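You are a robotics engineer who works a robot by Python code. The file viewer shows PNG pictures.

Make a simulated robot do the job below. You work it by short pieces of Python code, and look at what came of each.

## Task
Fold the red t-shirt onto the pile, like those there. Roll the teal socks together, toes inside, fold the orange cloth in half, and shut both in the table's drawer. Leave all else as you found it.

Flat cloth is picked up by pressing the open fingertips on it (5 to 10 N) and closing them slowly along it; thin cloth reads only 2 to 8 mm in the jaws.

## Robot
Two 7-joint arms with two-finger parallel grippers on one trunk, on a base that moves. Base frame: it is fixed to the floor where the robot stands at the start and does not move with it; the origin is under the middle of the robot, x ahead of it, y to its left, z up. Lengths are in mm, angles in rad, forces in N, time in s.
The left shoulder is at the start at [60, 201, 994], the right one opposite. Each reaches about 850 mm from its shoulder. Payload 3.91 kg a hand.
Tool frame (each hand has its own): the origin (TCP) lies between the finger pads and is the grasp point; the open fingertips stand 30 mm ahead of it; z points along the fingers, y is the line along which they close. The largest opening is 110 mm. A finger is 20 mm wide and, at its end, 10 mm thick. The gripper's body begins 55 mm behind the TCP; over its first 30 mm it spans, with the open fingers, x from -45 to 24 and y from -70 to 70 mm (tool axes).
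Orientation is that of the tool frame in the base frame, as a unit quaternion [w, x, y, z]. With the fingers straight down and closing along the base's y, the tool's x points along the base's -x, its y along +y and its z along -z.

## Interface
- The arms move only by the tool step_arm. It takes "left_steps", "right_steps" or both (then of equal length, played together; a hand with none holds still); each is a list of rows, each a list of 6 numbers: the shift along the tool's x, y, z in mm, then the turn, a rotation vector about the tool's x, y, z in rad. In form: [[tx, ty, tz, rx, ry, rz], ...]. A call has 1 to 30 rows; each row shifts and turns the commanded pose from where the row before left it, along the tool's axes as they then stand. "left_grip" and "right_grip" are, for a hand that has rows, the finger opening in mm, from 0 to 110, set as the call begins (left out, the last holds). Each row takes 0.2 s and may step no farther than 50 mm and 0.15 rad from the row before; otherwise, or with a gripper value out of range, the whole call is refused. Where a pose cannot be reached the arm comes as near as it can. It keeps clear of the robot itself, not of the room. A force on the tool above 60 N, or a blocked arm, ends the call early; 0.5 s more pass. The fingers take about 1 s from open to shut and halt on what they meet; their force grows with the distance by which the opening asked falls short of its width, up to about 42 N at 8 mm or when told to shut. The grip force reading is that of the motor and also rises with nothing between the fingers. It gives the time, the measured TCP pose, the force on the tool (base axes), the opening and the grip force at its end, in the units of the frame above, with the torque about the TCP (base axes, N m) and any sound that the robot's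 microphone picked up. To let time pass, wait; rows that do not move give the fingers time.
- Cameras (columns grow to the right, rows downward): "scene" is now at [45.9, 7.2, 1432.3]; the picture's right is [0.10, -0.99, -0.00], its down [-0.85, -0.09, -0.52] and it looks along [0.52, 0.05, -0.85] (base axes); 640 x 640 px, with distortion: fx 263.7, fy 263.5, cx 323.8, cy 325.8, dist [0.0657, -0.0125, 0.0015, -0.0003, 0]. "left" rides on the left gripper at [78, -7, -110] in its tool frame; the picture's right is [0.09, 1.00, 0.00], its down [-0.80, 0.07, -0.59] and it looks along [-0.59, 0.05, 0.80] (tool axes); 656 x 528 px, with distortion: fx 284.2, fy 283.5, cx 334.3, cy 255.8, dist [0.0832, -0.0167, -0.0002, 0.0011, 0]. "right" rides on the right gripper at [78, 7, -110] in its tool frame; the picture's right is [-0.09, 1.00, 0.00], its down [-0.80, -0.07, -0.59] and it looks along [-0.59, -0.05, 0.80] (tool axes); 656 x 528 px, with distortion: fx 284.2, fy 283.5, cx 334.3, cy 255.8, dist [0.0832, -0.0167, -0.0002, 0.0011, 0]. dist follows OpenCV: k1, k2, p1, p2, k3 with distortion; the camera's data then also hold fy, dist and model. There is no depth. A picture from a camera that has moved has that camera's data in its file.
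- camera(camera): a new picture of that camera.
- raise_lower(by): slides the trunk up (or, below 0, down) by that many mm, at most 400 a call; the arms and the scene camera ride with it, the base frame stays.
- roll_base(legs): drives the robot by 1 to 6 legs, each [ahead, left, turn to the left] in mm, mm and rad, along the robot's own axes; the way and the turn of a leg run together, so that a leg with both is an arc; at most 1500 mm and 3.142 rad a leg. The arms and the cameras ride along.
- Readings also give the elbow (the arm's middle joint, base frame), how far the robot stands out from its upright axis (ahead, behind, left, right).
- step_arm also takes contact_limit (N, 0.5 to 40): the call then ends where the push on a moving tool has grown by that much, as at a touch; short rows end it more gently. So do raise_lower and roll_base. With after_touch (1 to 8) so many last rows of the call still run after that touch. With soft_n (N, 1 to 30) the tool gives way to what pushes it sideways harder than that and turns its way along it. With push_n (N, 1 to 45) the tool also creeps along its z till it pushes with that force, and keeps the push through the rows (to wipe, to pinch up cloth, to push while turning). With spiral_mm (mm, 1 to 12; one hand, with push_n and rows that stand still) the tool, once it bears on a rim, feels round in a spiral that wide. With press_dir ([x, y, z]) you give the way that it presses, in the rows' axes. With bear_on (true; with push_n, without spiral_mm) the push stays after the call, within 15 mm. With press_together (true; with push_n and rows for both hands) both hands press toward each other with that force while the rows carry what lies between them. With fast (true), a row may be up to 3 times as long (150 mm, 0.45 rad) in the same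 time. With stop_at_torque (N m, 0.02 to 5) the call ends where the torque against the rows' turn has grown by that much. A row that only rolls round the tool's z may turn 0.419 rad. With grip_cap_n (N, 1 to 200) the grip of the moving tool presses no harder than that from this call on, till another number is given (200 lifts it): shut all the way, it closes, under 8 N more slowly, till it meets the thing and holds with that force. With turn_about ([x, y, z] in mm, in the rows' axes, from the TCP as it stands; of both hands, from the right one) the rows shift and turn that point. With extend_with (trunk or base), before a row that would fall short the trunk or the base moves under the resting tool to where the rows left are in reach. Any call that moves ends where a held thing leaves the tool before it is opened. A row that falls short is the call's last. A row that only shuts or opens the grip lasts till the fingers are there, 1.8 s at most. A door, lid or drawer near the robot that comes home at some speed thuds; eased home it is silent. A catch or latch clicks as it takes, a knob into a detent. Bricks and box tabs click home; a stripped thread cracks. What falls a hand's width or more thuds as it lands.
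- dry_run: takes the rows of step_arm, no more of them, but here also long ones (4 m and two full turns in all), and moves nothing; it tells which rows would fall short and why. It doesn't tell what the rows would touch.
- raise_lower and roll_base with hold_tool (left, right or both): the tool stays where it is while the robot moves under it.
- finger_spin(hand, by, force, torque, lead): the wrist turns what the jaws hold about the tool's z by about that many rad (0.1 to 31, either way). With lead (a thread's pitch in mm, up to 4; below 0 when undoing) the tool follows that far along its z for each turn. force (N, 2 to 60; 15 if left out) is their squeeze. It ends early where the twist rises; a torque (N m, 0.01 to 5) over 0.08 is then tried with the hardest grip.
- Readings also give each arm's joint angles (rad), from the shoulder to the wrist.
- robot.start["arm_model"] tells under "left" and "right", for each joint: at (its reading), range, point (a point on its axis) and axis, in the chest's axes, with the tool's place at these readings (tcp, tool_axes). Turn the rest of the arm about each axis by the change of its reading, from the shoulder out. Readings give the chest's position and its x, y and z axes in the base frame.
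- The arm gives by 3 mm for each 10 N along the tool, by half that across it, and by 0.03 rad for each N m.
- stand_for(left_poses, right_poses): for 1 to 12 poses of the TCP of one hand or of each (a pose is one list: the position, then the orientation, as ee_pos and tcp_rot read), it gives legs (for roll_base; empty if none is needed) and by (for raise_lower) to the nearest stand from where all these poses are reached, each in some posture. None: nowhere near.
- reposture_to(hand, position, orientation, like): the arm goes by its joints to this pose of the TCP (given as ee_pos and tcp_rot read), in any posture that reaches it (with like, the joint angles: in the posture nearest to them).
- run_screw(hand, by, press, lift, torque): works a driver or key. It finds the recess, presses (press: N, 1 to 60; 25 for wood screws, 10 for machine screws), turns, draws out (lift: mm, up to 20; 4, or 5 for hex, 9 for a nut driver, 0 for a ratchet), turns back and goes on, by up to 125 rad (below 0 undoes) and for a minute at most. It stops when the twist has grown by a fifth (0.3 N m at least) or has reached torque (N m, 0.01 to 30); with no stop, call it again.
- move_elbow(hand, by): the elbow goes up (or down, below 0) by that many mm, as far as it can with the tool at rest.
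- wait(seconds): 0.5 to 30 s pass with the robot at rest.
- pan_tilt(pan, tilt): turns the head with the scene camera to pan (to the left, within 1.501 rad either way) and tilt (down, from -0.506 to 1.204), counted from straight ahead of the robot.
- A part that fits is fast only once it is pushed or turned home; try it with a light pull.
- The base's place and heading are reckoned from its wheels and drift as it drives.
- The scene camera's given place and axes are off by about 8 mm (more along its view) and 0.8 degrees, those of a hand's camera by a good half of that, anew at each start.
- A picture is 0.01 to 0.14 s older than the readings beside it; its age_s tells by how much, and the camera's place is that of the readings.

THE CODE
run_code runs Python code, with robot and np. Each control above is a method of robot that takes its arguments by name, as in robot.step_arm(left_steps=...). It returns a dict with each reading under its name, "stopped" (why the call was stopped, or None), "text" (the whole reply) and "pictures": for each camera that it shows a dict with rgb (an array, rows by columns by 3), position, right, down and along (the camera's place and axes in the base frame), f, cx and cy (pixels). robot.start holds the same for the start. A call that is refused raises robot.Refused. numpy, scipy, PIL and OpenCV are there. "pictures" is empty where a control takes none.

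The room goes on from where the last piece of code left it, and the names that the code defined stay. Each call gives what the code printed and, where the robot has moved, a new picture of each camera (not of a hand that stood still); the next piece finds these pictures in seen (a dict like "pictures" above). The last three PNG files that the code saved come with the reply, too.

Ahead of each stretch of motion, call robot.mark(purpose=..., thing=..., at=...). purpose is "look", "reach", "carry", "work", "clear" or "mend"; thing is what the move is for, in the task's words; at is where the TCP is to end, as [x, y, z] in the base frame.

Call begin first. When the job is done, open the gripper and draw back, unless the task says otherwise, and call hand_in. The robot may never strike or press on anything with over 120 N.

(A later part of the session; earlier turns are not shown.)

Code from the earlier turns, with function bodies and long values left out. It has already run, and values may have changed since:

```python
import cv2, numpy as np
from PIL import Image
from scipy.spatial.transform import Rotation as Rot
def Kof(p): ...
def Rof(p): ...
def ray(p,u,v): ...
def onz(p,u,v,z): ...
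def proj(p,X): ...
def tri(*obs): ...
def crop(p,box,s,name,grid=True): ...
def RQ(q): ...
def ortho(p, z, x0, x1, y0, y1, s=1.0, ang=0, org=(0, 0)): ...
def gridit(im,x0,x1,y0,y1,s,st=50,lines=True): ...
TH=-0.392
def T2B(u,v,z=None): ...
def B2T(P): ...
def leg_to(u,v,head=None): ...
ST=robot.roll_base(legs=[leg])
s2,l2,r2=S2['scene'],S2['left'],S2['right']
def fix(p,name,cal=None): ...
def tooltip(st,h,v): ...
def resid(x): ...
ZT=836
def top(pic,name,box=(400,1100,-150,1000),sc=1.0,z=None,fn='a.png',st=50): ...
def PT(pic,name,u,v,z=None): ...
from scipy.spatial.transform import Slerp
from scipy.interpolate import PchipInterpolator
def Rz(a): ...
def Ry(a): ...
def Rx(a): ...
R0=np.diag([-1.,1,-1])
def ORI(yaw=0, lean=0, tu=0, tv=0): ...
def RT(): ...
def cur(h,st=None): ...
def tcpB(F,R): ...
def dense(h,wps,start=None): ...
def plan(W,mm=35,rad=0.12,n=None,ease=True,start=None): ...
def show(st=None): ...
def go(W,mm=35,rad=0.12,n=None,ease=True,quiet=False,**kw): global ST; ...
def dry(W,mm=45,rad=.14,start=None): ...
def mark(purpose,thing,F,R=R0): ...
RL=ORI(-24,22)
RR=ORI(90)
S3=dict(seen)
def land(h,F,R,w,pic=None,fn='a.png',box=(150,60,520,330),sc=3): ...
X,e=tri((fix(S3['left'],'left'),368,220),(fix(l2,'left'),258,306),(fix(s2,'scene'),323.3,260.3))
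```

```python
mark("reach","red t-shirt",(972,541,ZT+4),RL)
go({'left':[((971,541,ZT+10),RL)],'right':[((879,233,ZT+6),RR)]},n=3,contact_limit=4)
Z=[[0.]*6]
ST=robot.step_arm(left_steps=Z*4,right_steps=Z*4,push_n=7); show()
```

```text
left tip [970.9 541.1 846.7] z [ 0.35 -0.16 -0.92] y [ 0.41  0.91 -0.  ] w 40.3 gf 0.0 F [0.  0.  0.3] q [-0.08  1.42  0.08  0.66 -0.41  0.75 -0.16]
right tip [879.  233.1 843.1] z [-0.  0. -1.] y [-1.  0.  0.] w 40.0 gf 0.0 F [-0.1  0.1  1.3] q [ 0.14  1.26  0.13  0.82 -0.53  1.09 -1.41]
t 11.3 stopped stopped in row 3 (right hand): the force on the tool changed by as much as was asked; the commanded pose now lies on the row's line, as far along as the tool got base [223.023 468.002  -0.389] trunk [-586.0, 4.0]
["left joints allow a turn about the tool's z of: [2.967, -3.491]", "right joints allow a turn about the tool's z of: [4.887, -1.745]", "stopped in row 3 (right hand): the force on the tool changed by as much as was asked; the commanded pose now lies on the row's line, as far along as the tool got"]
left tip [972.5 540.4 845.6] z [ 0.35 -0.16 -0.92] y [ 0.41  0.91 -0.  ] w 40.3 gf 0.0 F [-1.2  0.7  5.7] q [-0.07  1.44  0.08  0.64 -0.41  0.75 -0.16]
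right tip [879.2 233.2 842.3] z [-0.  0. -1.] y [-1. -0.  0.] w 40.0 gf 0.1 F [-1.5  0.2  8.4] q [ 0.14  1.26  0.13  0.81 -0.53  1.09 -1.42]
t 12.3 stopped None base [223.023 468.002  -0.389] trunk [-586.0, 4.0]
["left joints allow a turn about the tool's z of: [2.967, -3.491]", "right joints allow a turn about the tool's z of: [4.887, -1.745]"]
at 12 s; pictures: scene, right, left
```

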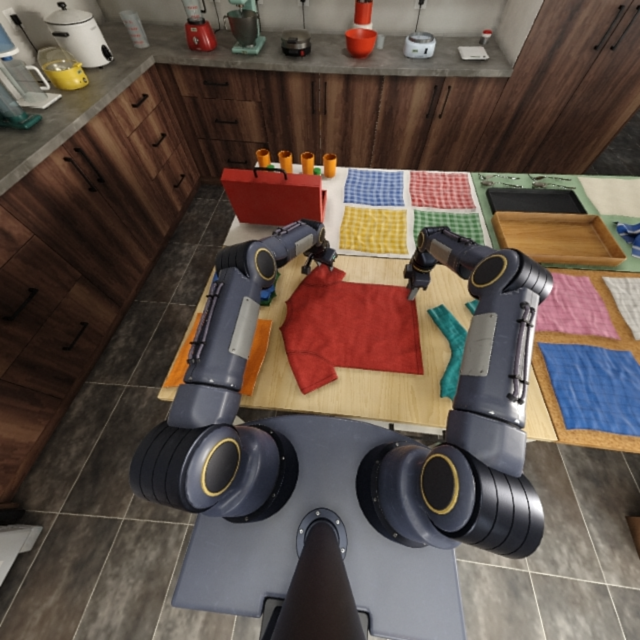

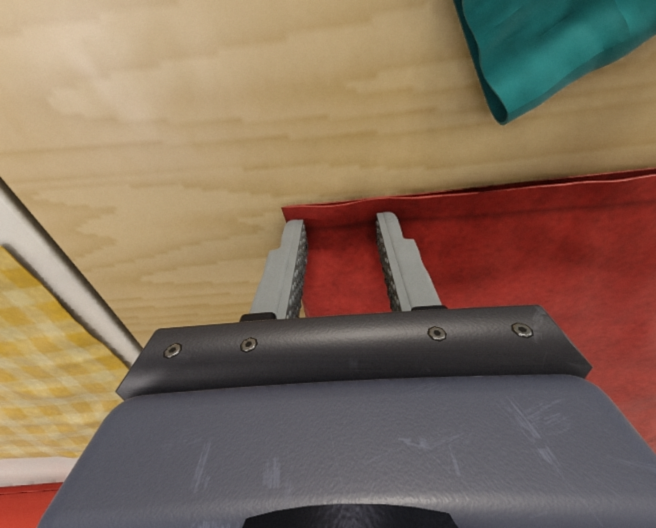

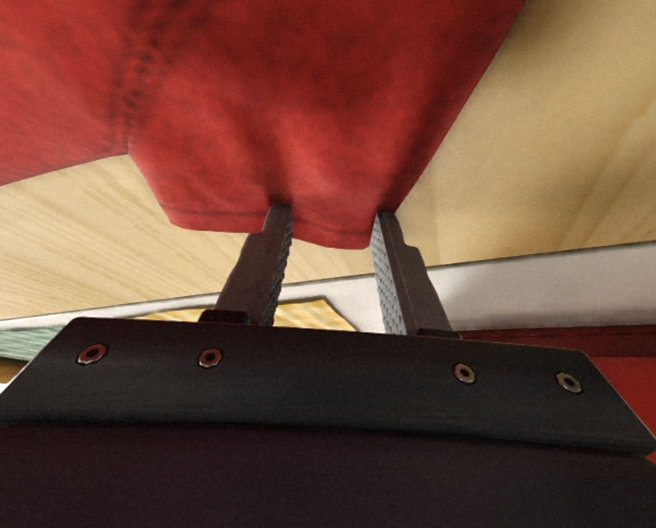

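```python
ZT=840
mark("work","red t-shirt",(972,540,845),RL)
ST=robot.step_arm(left_steps=Z*8,right_steps=Z*8,push_n=7,left_grip=0,right_grip=0,grip_cap_n=7); show()
```

```text
left tip [973.3 539.5 845.6] z [ 0.35 -0.16 -0.92] y [ 0.41  0.91 -0.  ] w 4.1 gf 10.4 F [-0.1 -0.4  8.3] q [-0.08  1.44  0.08  0.63 -0.4   0.76 -0.17]
right tip [879.1 233.4 842.4] z [ 0. -0. -1.] y [-1. -0. -0.] w 4.1 gf 8.5 F [0.8 0.5 7. ] q [ 0.14  1.26  0.12  0.82 -0.54  1.08 -1.41]
t 17.2 stopped None base [223.023 468.002  -0.389] trunk [-586.0, 4.0]
["left joints allow a turn about the tool's z of: [2.967, -3.491]", "right joints allow a turn about the tool's z of: [4.887, -1.745]"]
at 17 s; pictures: scene, right, left
```

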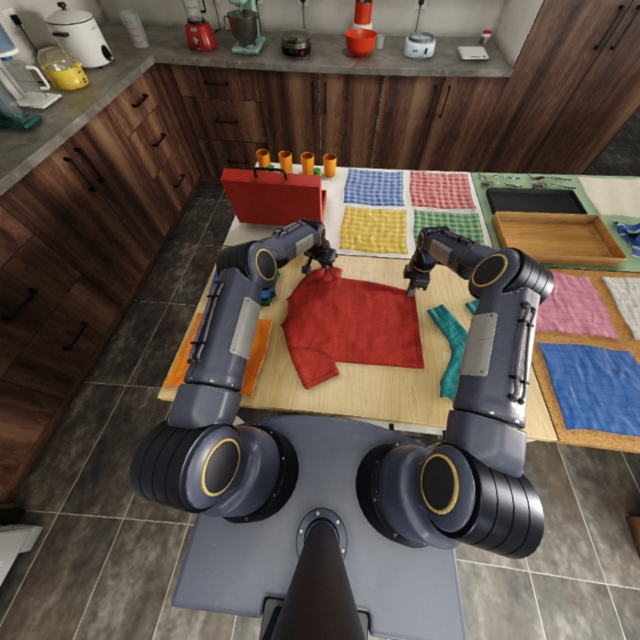

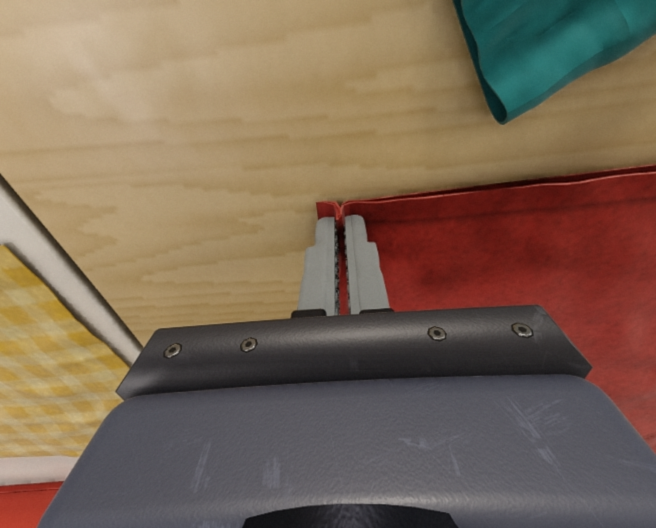

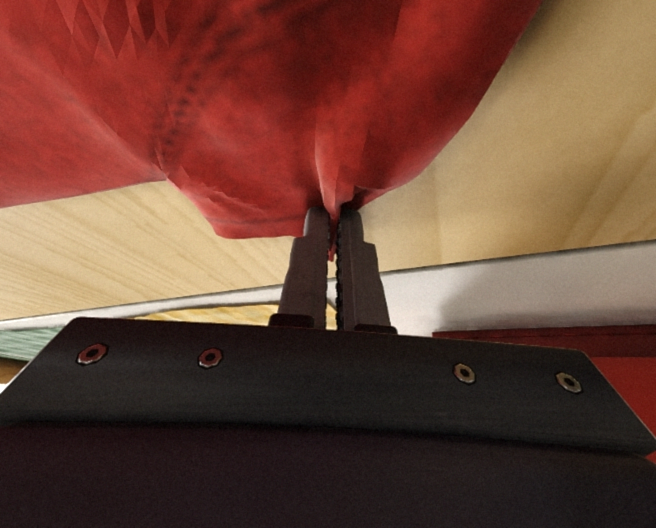

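```python
top(seen['scene'],'scene',(430,1060,100,760),1.7)
```

```text
at 17 s; pictures: a.png
```

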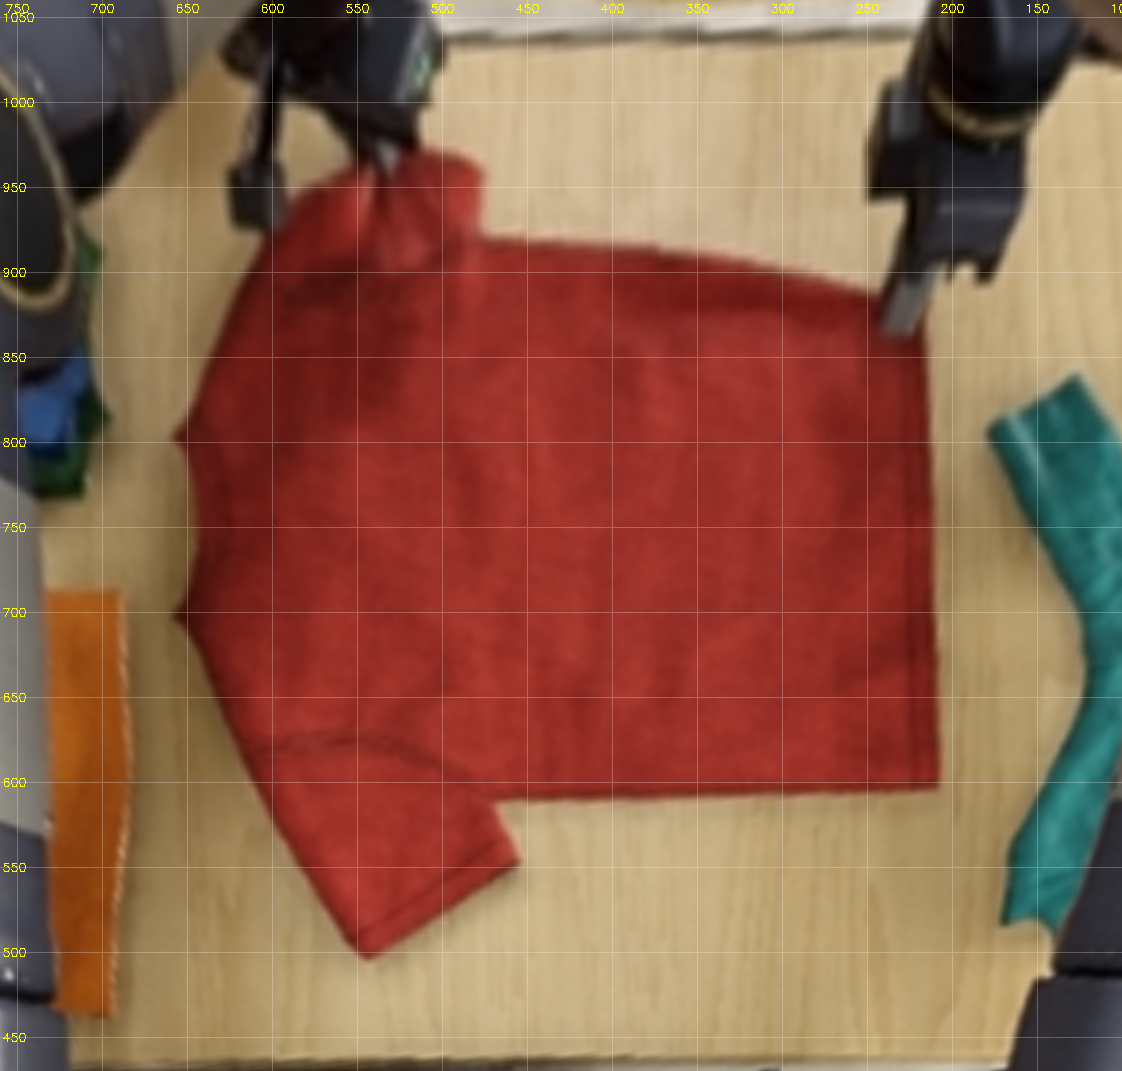

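```python
mark("work","red t-shirt",(800,540,950),ORI(0,40))
go({'left':[((945,540,895),ORI(-20,26)),((880,540,948),ORI(-10,33)),((800,540,950),ORI(0,40))],
    'right':[((873,233,856),ORI(90,tu=8)),((858,233,870),ORI(90,tu=20)),((840,233,873),ORI(90,tu=32))]},mm=18,rad=.08,left_grip=0,right_grip=0,grip_cap_n=20)
top(seen['scene'],'scene',(430,1060,100,760),1.7)
```

```text
left tip [799.9 540.5 947. ] z [ 0.64  0.01 -0.77] y [-0.    1.    0.01] w 3.7 gf 19.2 F [-0.3  0.2  0.2] q [-0.89  1.03 -0.77  1.87 -0.26 -0.09  0.72]
right tip [839.8 232.8 870. ] z [ 0.53  0.   -0.85] y [-0.85  0.01 -0.53] w 3.7 gf 18.8 F [-0.   0.1  0. ] q [-0.16  0.95 -0.4   1.67 -0.75 -0.03 -0.89]
t 20.9 stopped None base [223.023 468.002  -0.389] trunk [-586.0, 4.0]
["left joints allow a turn about the tool's z of: [3.84, -4.189]", "right joints allow a turn about the tool's z of: [6.283, -3.142]"]
at 21 s; pictures: scene, right, left, a.png
```

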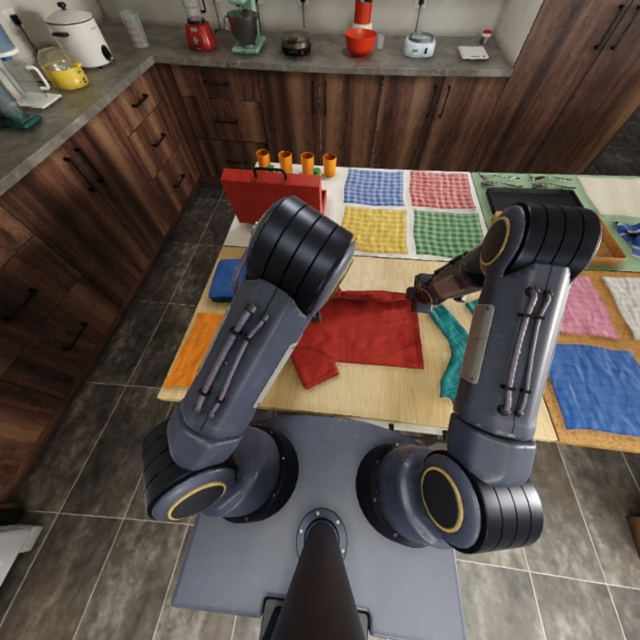

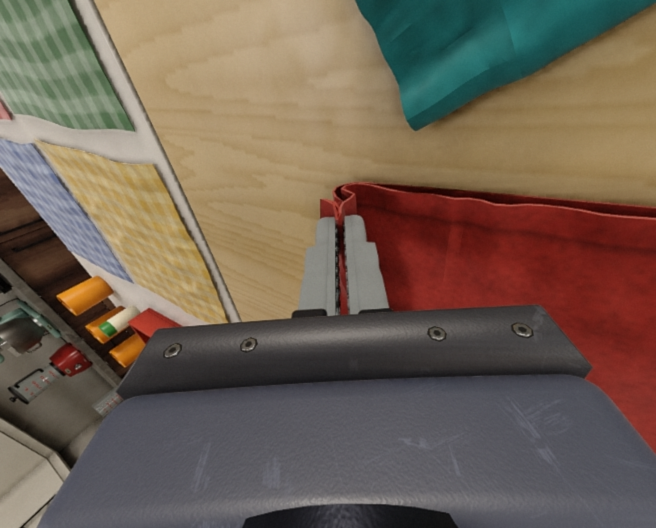

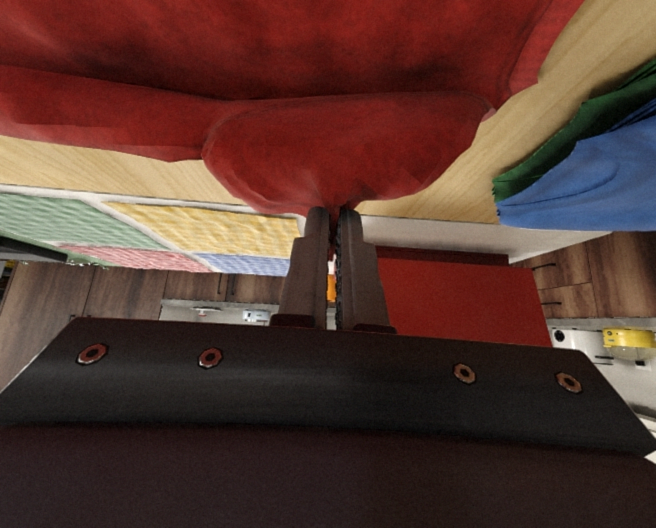

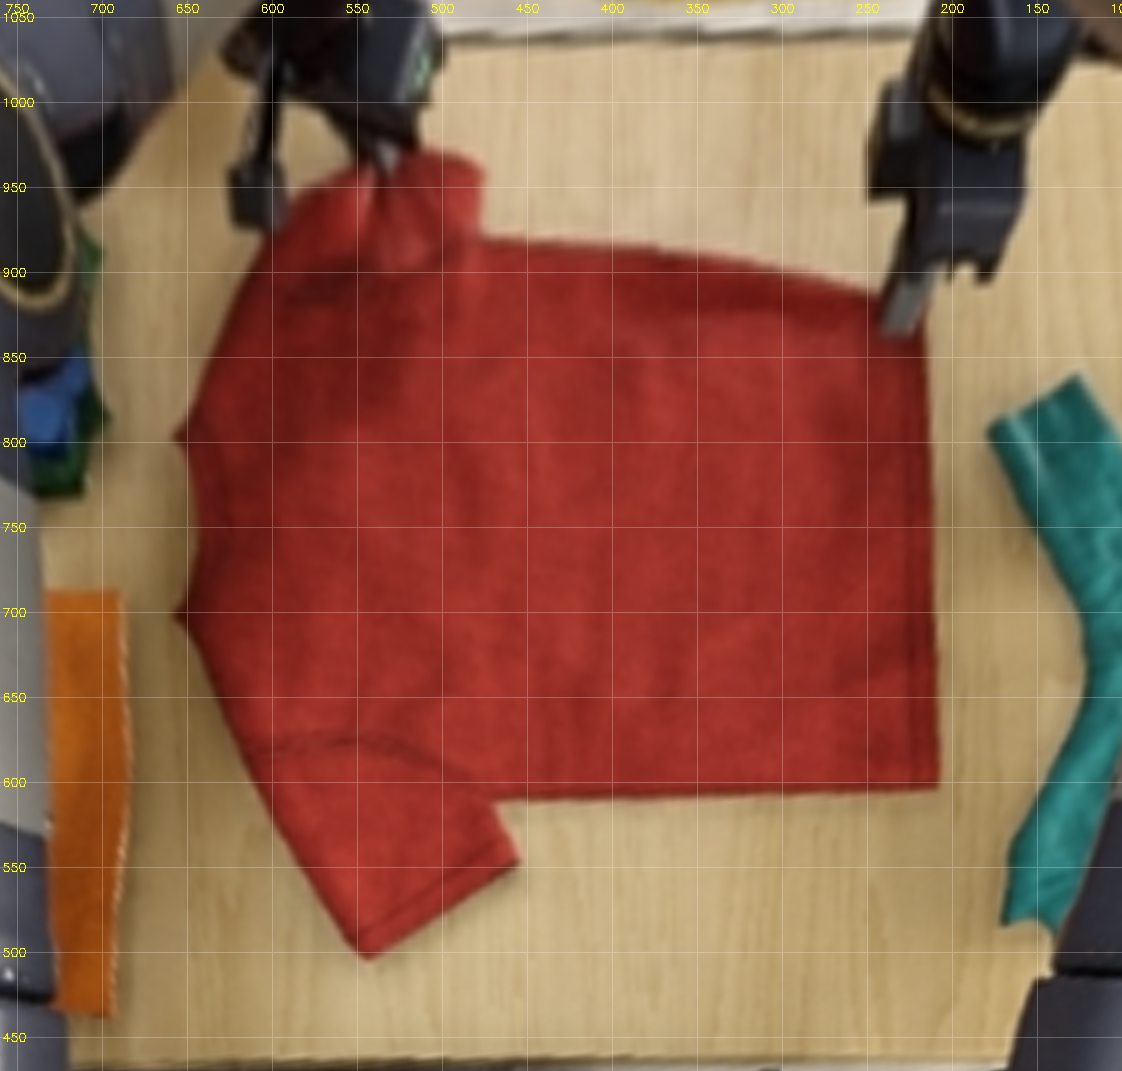

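```python
def cam(n='scene'): return robot.camera(camera=n)['pictures'][n]
top(seen['scene'],'scene',(430,1060,100,760),1.7)
crop(seen['right'],(260,130,500,330),5,'b.png')
top(seen['left'],'left',(650,1000,250,750),2,z=850,fn='c.png')
```

```text
at 21 s; pictures: a.png, b.png, c.png
```

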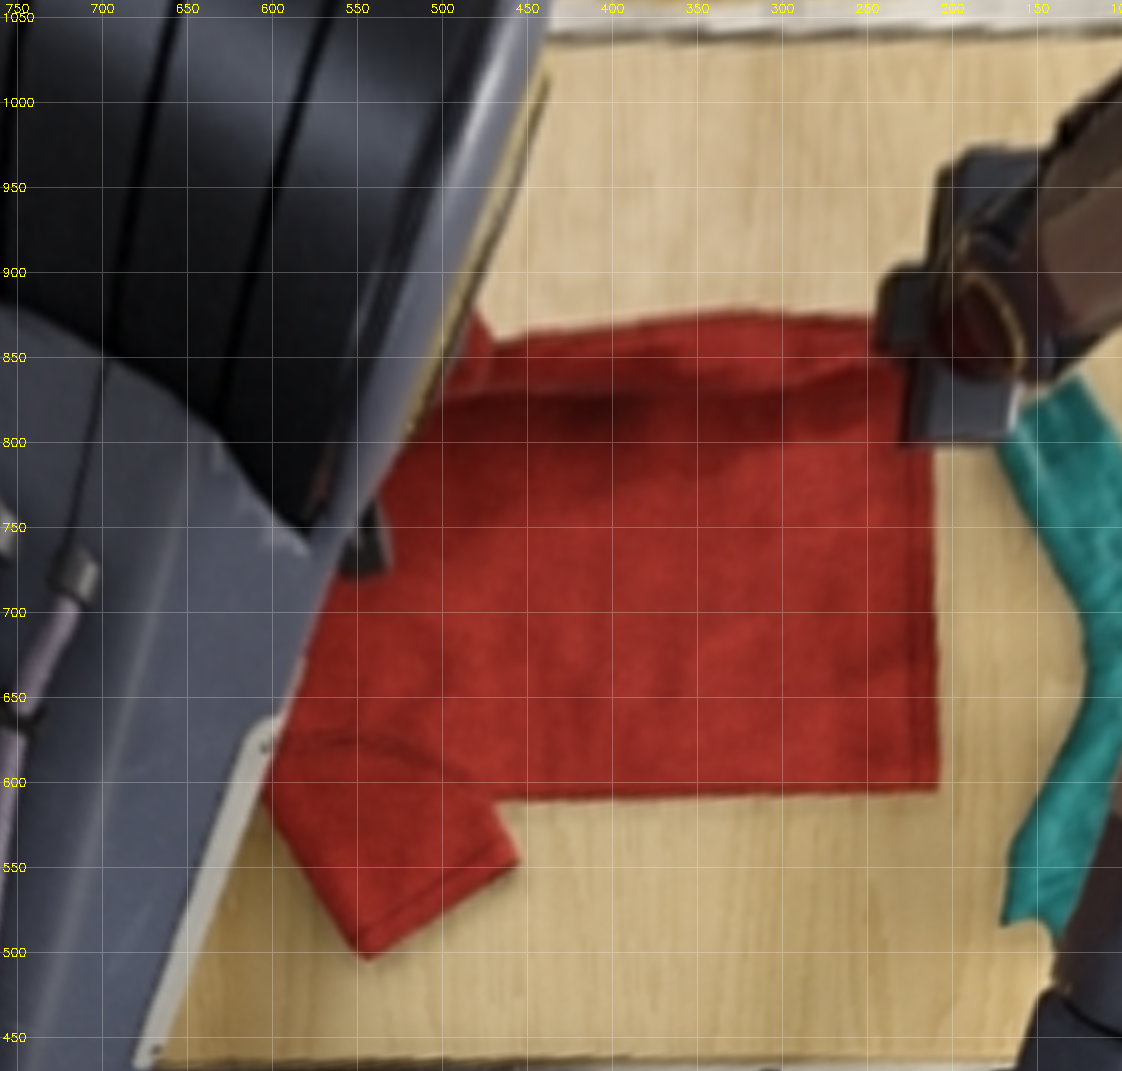

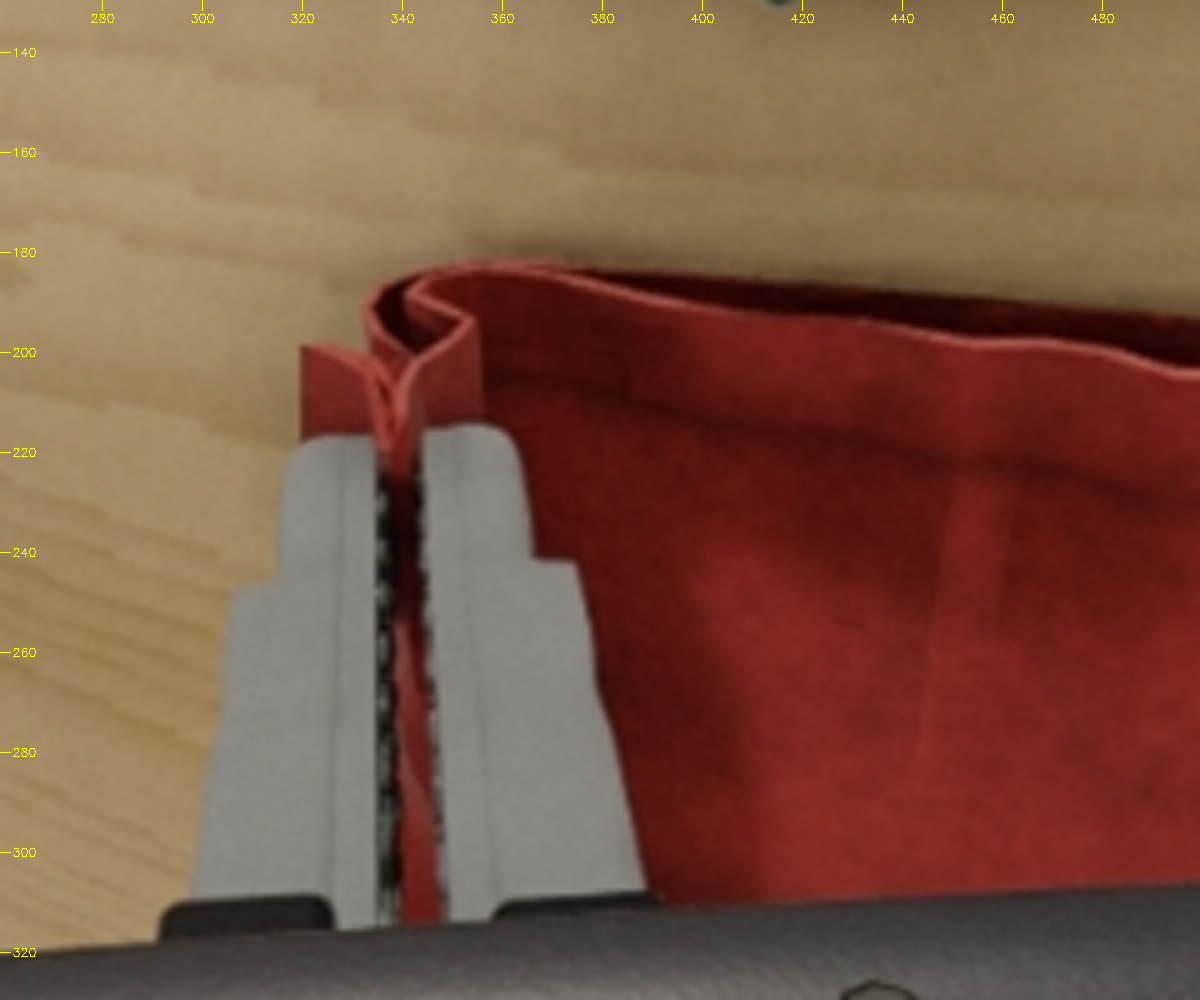

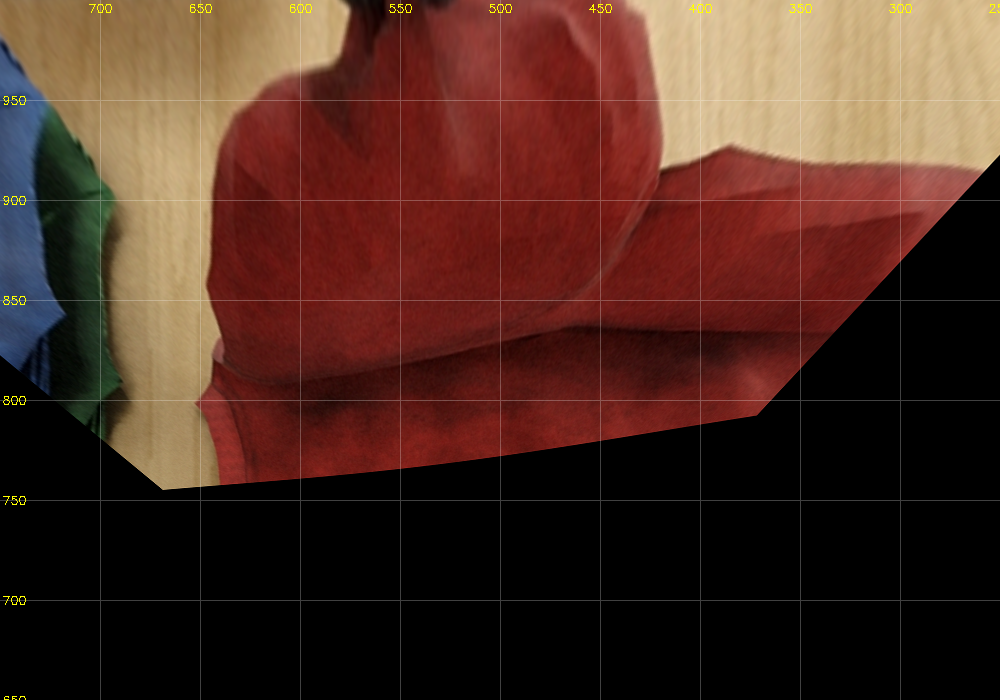

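```python
mark("work","red t-shirt",(712,540,864),ORI(12,44))
go({'left':[((745,540,915),ORI(8,43)),((712,540,864),ORI(12,44))],
    'right':[((826,233,868),ORI(90,tu=40)),((813,233,859),ORI(90,tu=46))]},mm=16,rad=.08)
top(cam(),'scene',(430,1060,100,760),1.7)
crop(cam('right'),(260,130,500,330),5,'b.png')
```

```text
left tip [712.1 539.6 863.1] z [ 0.68  0.14 -0.72] y [-0.2   0.98 -0.  ] w 3.7 gf 18.8 F [-0.1 -0.   0.3] q [-1.12  1.39 -0.78  2.08  0.36 -0.38  0.7 ]
right tip [812.7 233.3 858.3] z [ 0.72  0.   -0.69] y [-0.69 -0.   -0.72] w 3.7 gf 18.9 F [ 0.  -0.1  0.1] q [-0.42  1.18 -0.79  1.9  -0.38 -0.65 -0.97]
t 24.1 stopped None base [223.023 468.002  -0.389] trunk [-586.0, 4.0]
["left joints allow a turn about the tool's z of: [0.0, -4.712]", "right joints allow a turn about the tool's z of: [6.283, 0.0]"]
at 24 s; pictures: scene, right, left, a.png, b.png
```

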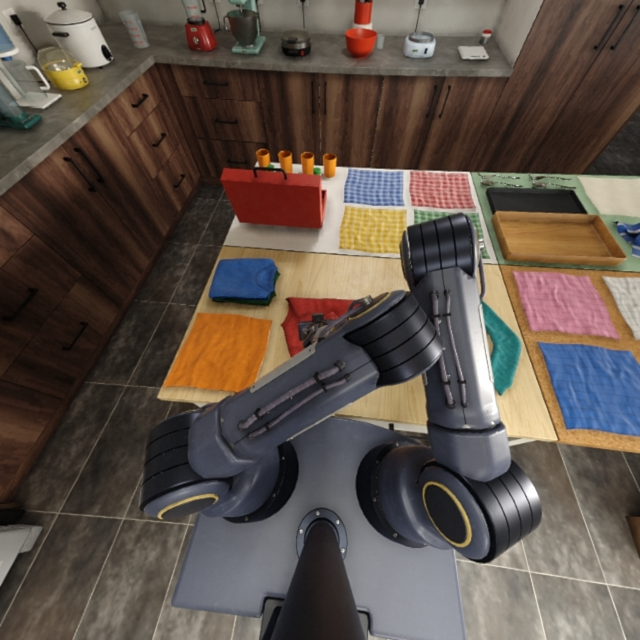

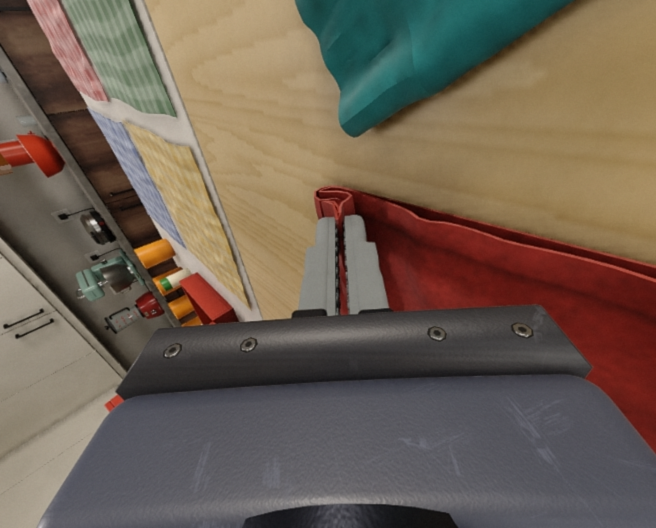

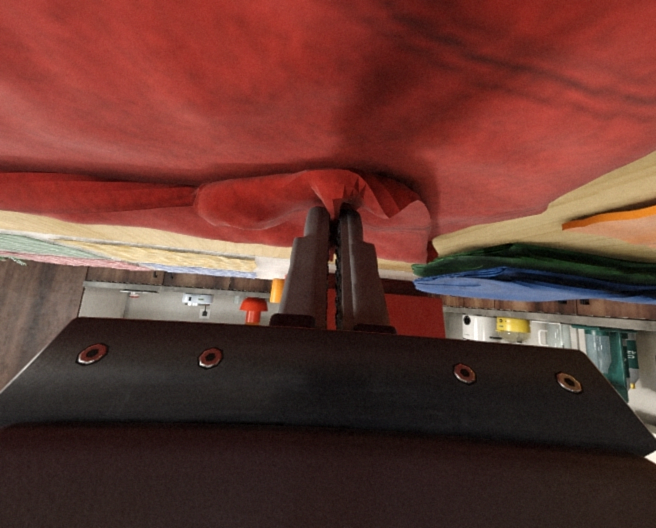

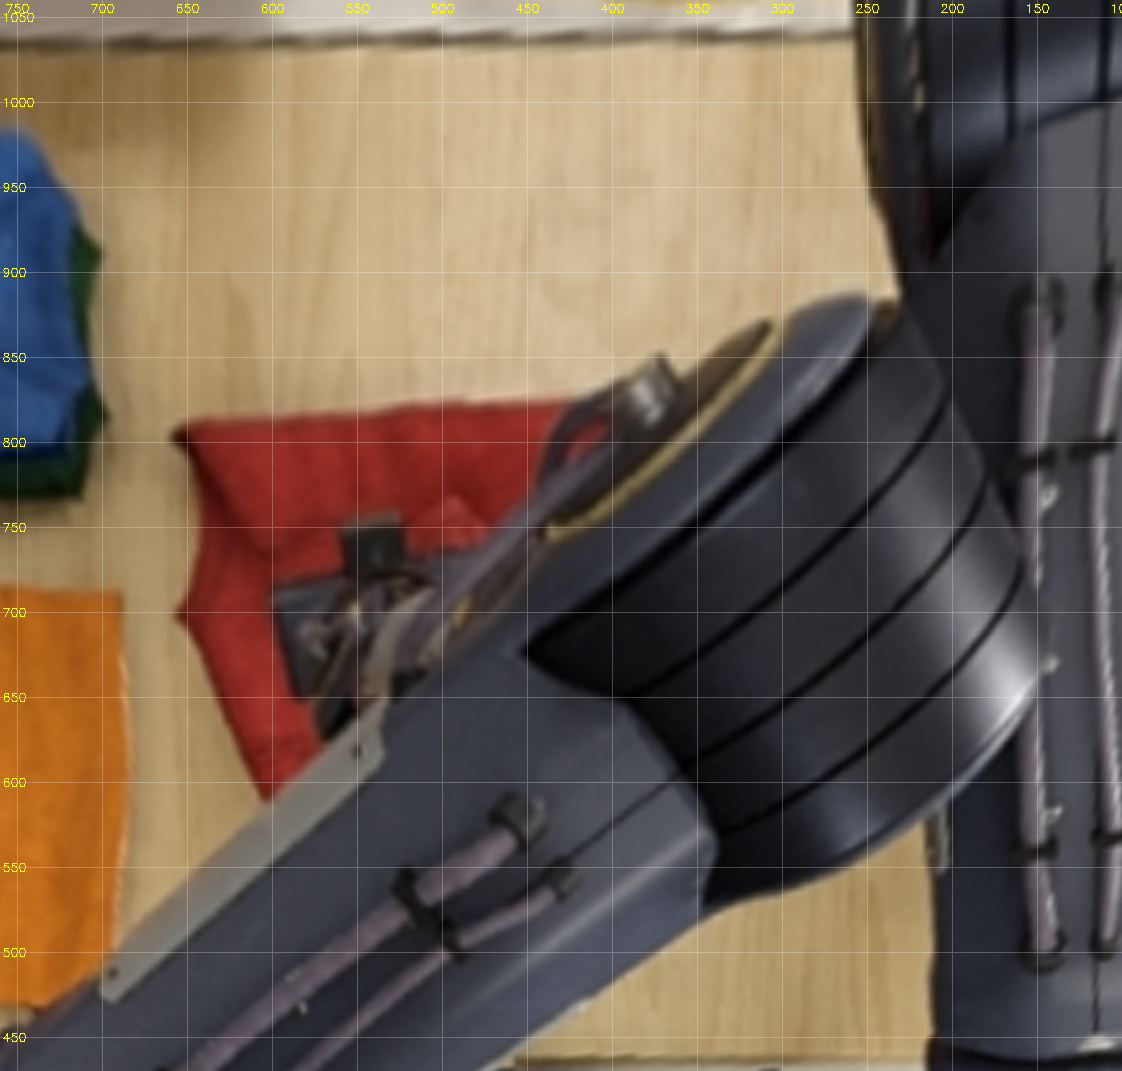

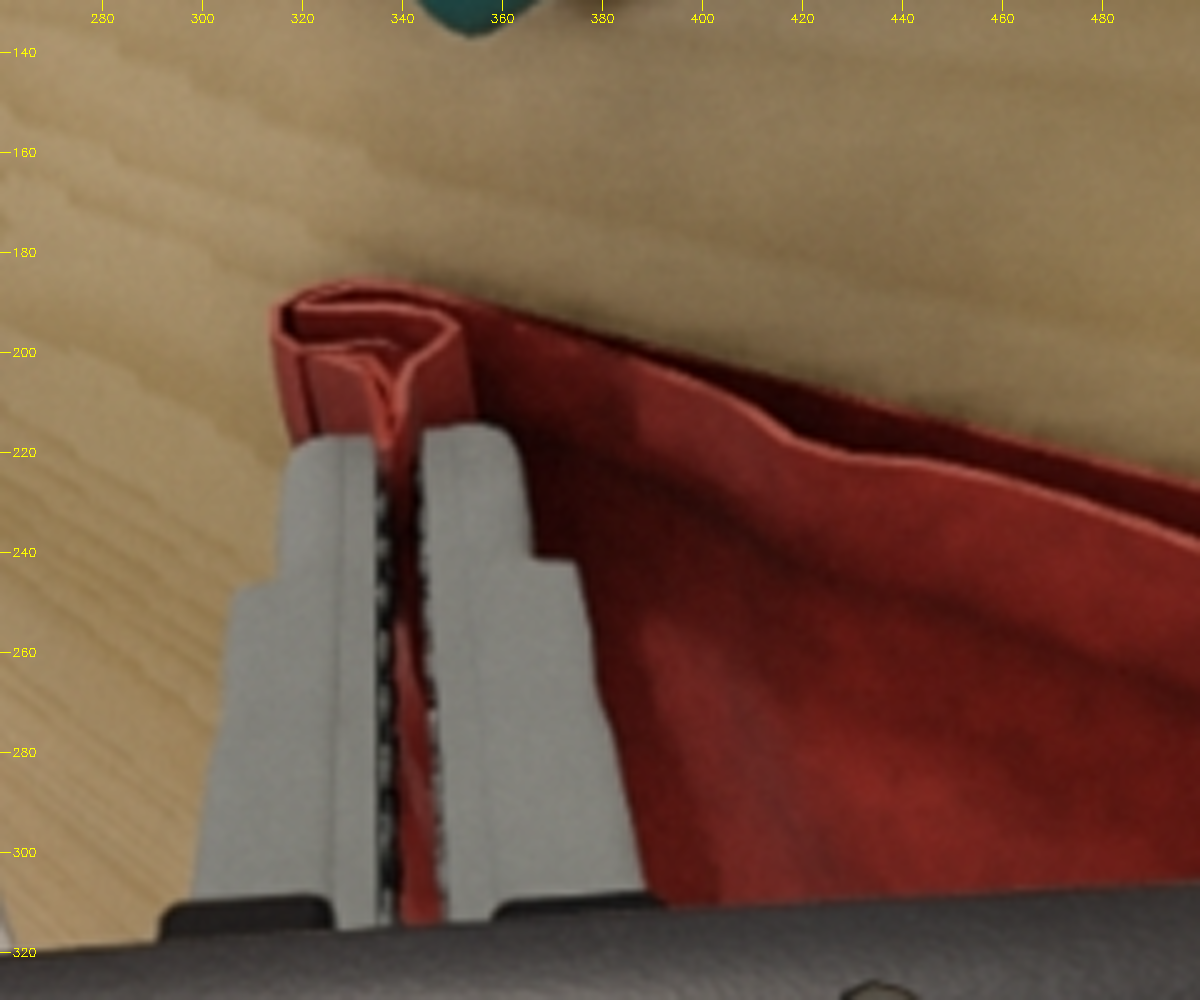

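```python
def onv(pic,name,px,py,v):
    o,d=ray(fix(pic,name),px,py); o=B2T(o); d=B2T(d); return (o+d*(v-o[1])/d[1]).round(1)
def onu(pic,name,px,py,u):
    o,d=ray(fix(pic,name),px,py); o=B2T(o); d=B2T(d); return (o+d*(u-o[0])/d[0]).round(1)
for uv in((313.5,194),(333,185.5),(351,195),(320,200),(500,226)): print(uv,onv(seen['right'],'right',*uv,213))
print(ST['left_elbow'],B2T(ST['left_elbow']),B2T(ST['right_elbow']))
crop(seen['left'],(0,130,480,300),3,'b.png')
```

```text
(313.5, 194) [832.7 213.  859.4]
(333, 185.5) [832.  213.  844.4]
(351, 195) [813.7 213.  848. ]
(320, 200) [823.5 213.  862.5]
(500, 226) [741.  213.  835.6]
[550.0, 213.0, 1301.0] [ 426.907  406.964 1301.   ] [ 568.708  341.145 1307.1  ]
at 24 s; pictures: b.png
```

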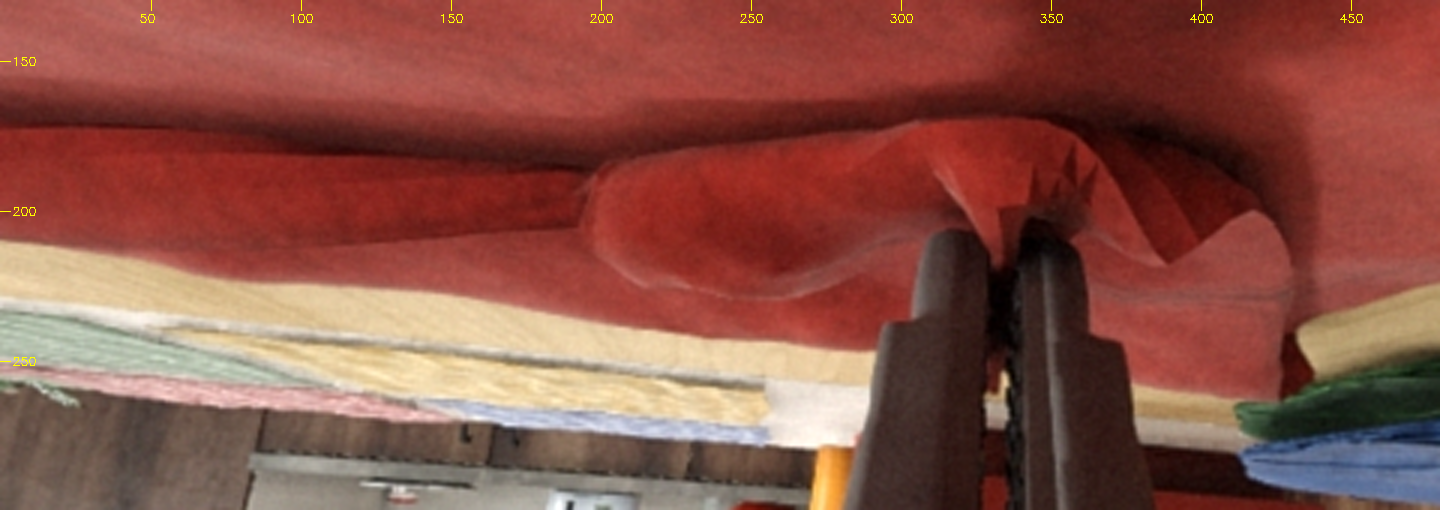

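```python
mark("mend","red t-shirt",(760,540,864),ORI(10,35))
go({'left':[((775,540,910),ORI(6,34)),((852,540,946),ORI(0,26))],
    'right':[((826,233,866),ORI(90,tu=38)),((845,233,872),ORI(90,tu=30))]},mm=25,rad=.1)
top(cam(),'scene',(430,1060,100,760),1.7)
```

```text
left tip [852.  540.6 946.1] z [ 0.44  0.   -0.9 ] y [-0.01  1.    0.  ] w 3.7 gf 18.6 F [-0.4  0.1  0. ] q [-0.61  1.   -0.55  1.48 -0.03  0.4   0.32]
right tip [845.4 231.6 872.6] z [ 0.5  -0.   -0.87] y [-0.87  0.   -0.5 ] w 3.7 gf 17.9 F [-0.2  0.  -0.1] q [-0.09  0.93 -0.3   1.63 -0.84  0.07 -0.86]
t 26.3 stopped None base [223.023 468.002  -0.389] trunk [-586.0, 4.0]
["left joints allow a turn about the tool's z of: [4.014, -3.491]", "right joints allow a turn about the tool's z of: [5.934, -2.618]"]
at 27 s; pictures: scene, right, left, a.png
```

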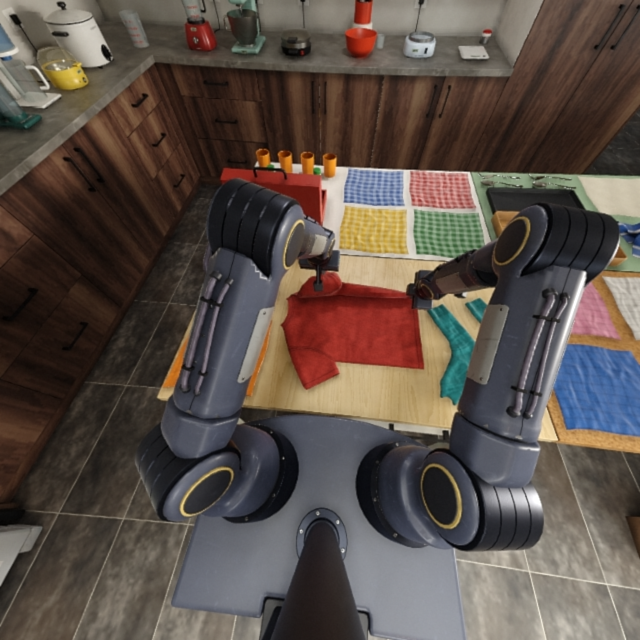

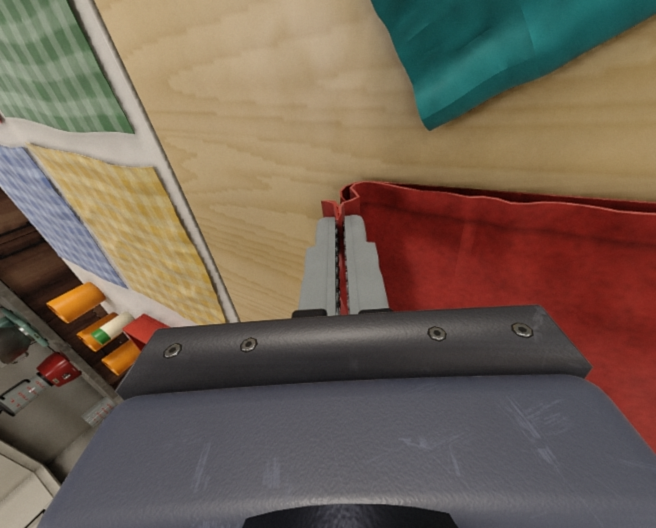

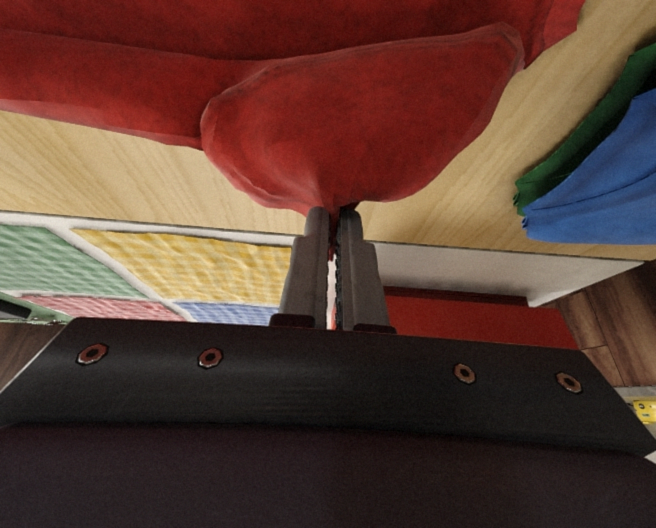

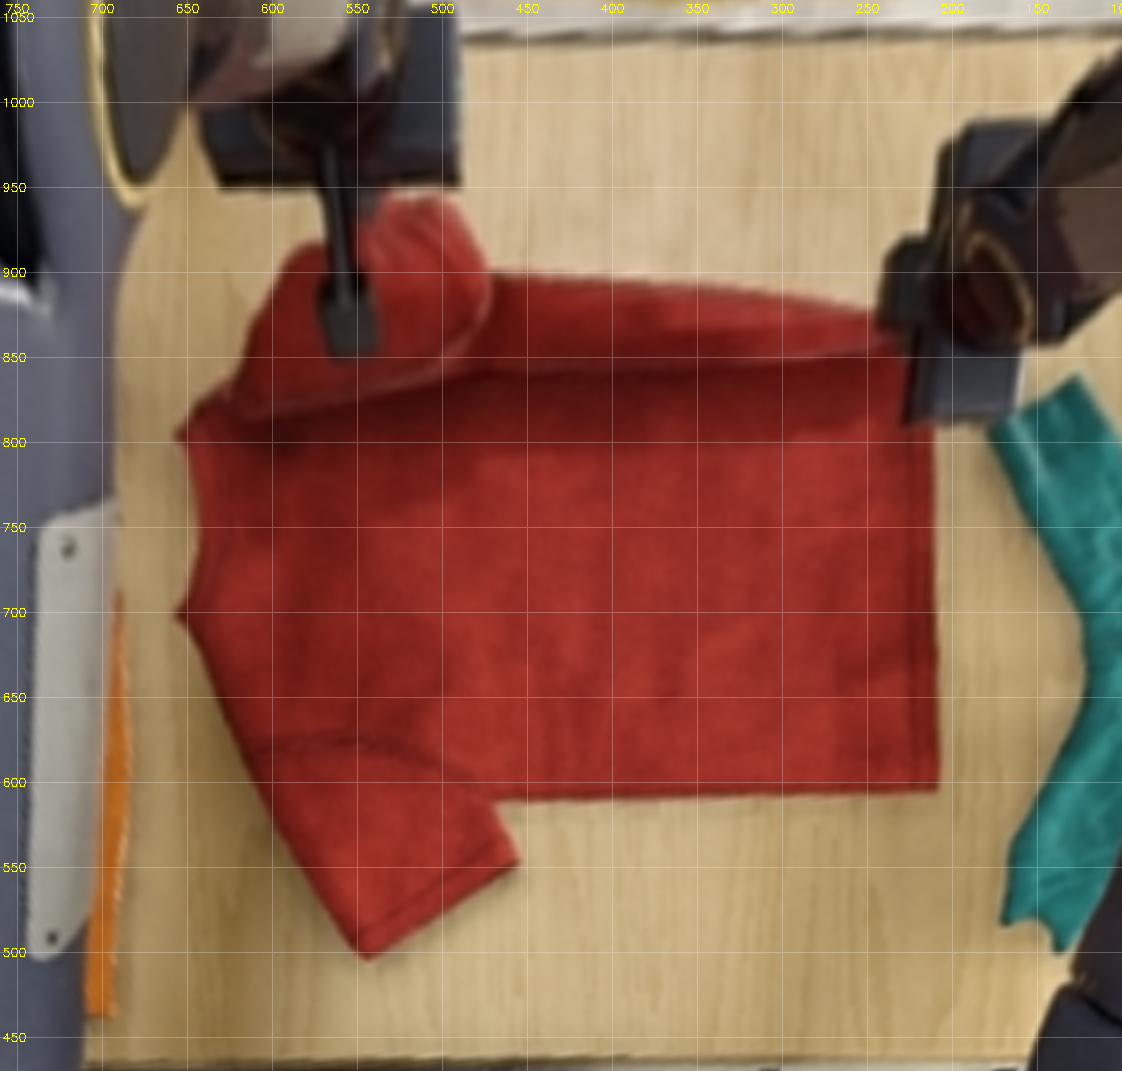

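```python
mark("work","red t-shirt",(750,540,862),ORI(8,32))
go({'left':[((795,540,920),ORI(4,30)),((750,540,862),ORI(8,32))],
    'right':[((834,233,868),ORI(90,tu=38)),((823,233,859),ORI(90,tu=44))]},mm=20,rad=.08)
top(cam(),'scene',(430,1060,100,760),1.7)
crop(cam('right'),(260,130,500,330),5,'b.png')
```

```text
left tip [749.9 540.6 862.3] z [ 0.52  0.07 -0.85] y [-0.14  0.99 -0.  ] w 3.7 gf 19.0 F [-0.4 -0.1  0.1] q [-0.86  1.19 -0.69  1.9   0.11 -0.11  0.57]
right tip [823.2 234.1 858.8] z [ 0.69  0.   -0.72] y [-0.72  0.   -0.69] w 3.7 gf 18.4 F [0.2 0.1 0. ] q [-0.43  1.18 -0.81  1.85 -0.48 -0.57 -0.87]
t 29.3 stopped None base [223.023 468.002  -0.389] trunk [-586.0, 4.0]
["left joints allow a turn about the tool's z of: [2.443, -4.887]", "right joints allow a turn about the tool's z of: [6.283, -0.524]"]
at 29 s; pictures: scene, right, left, a.png, b.png
```

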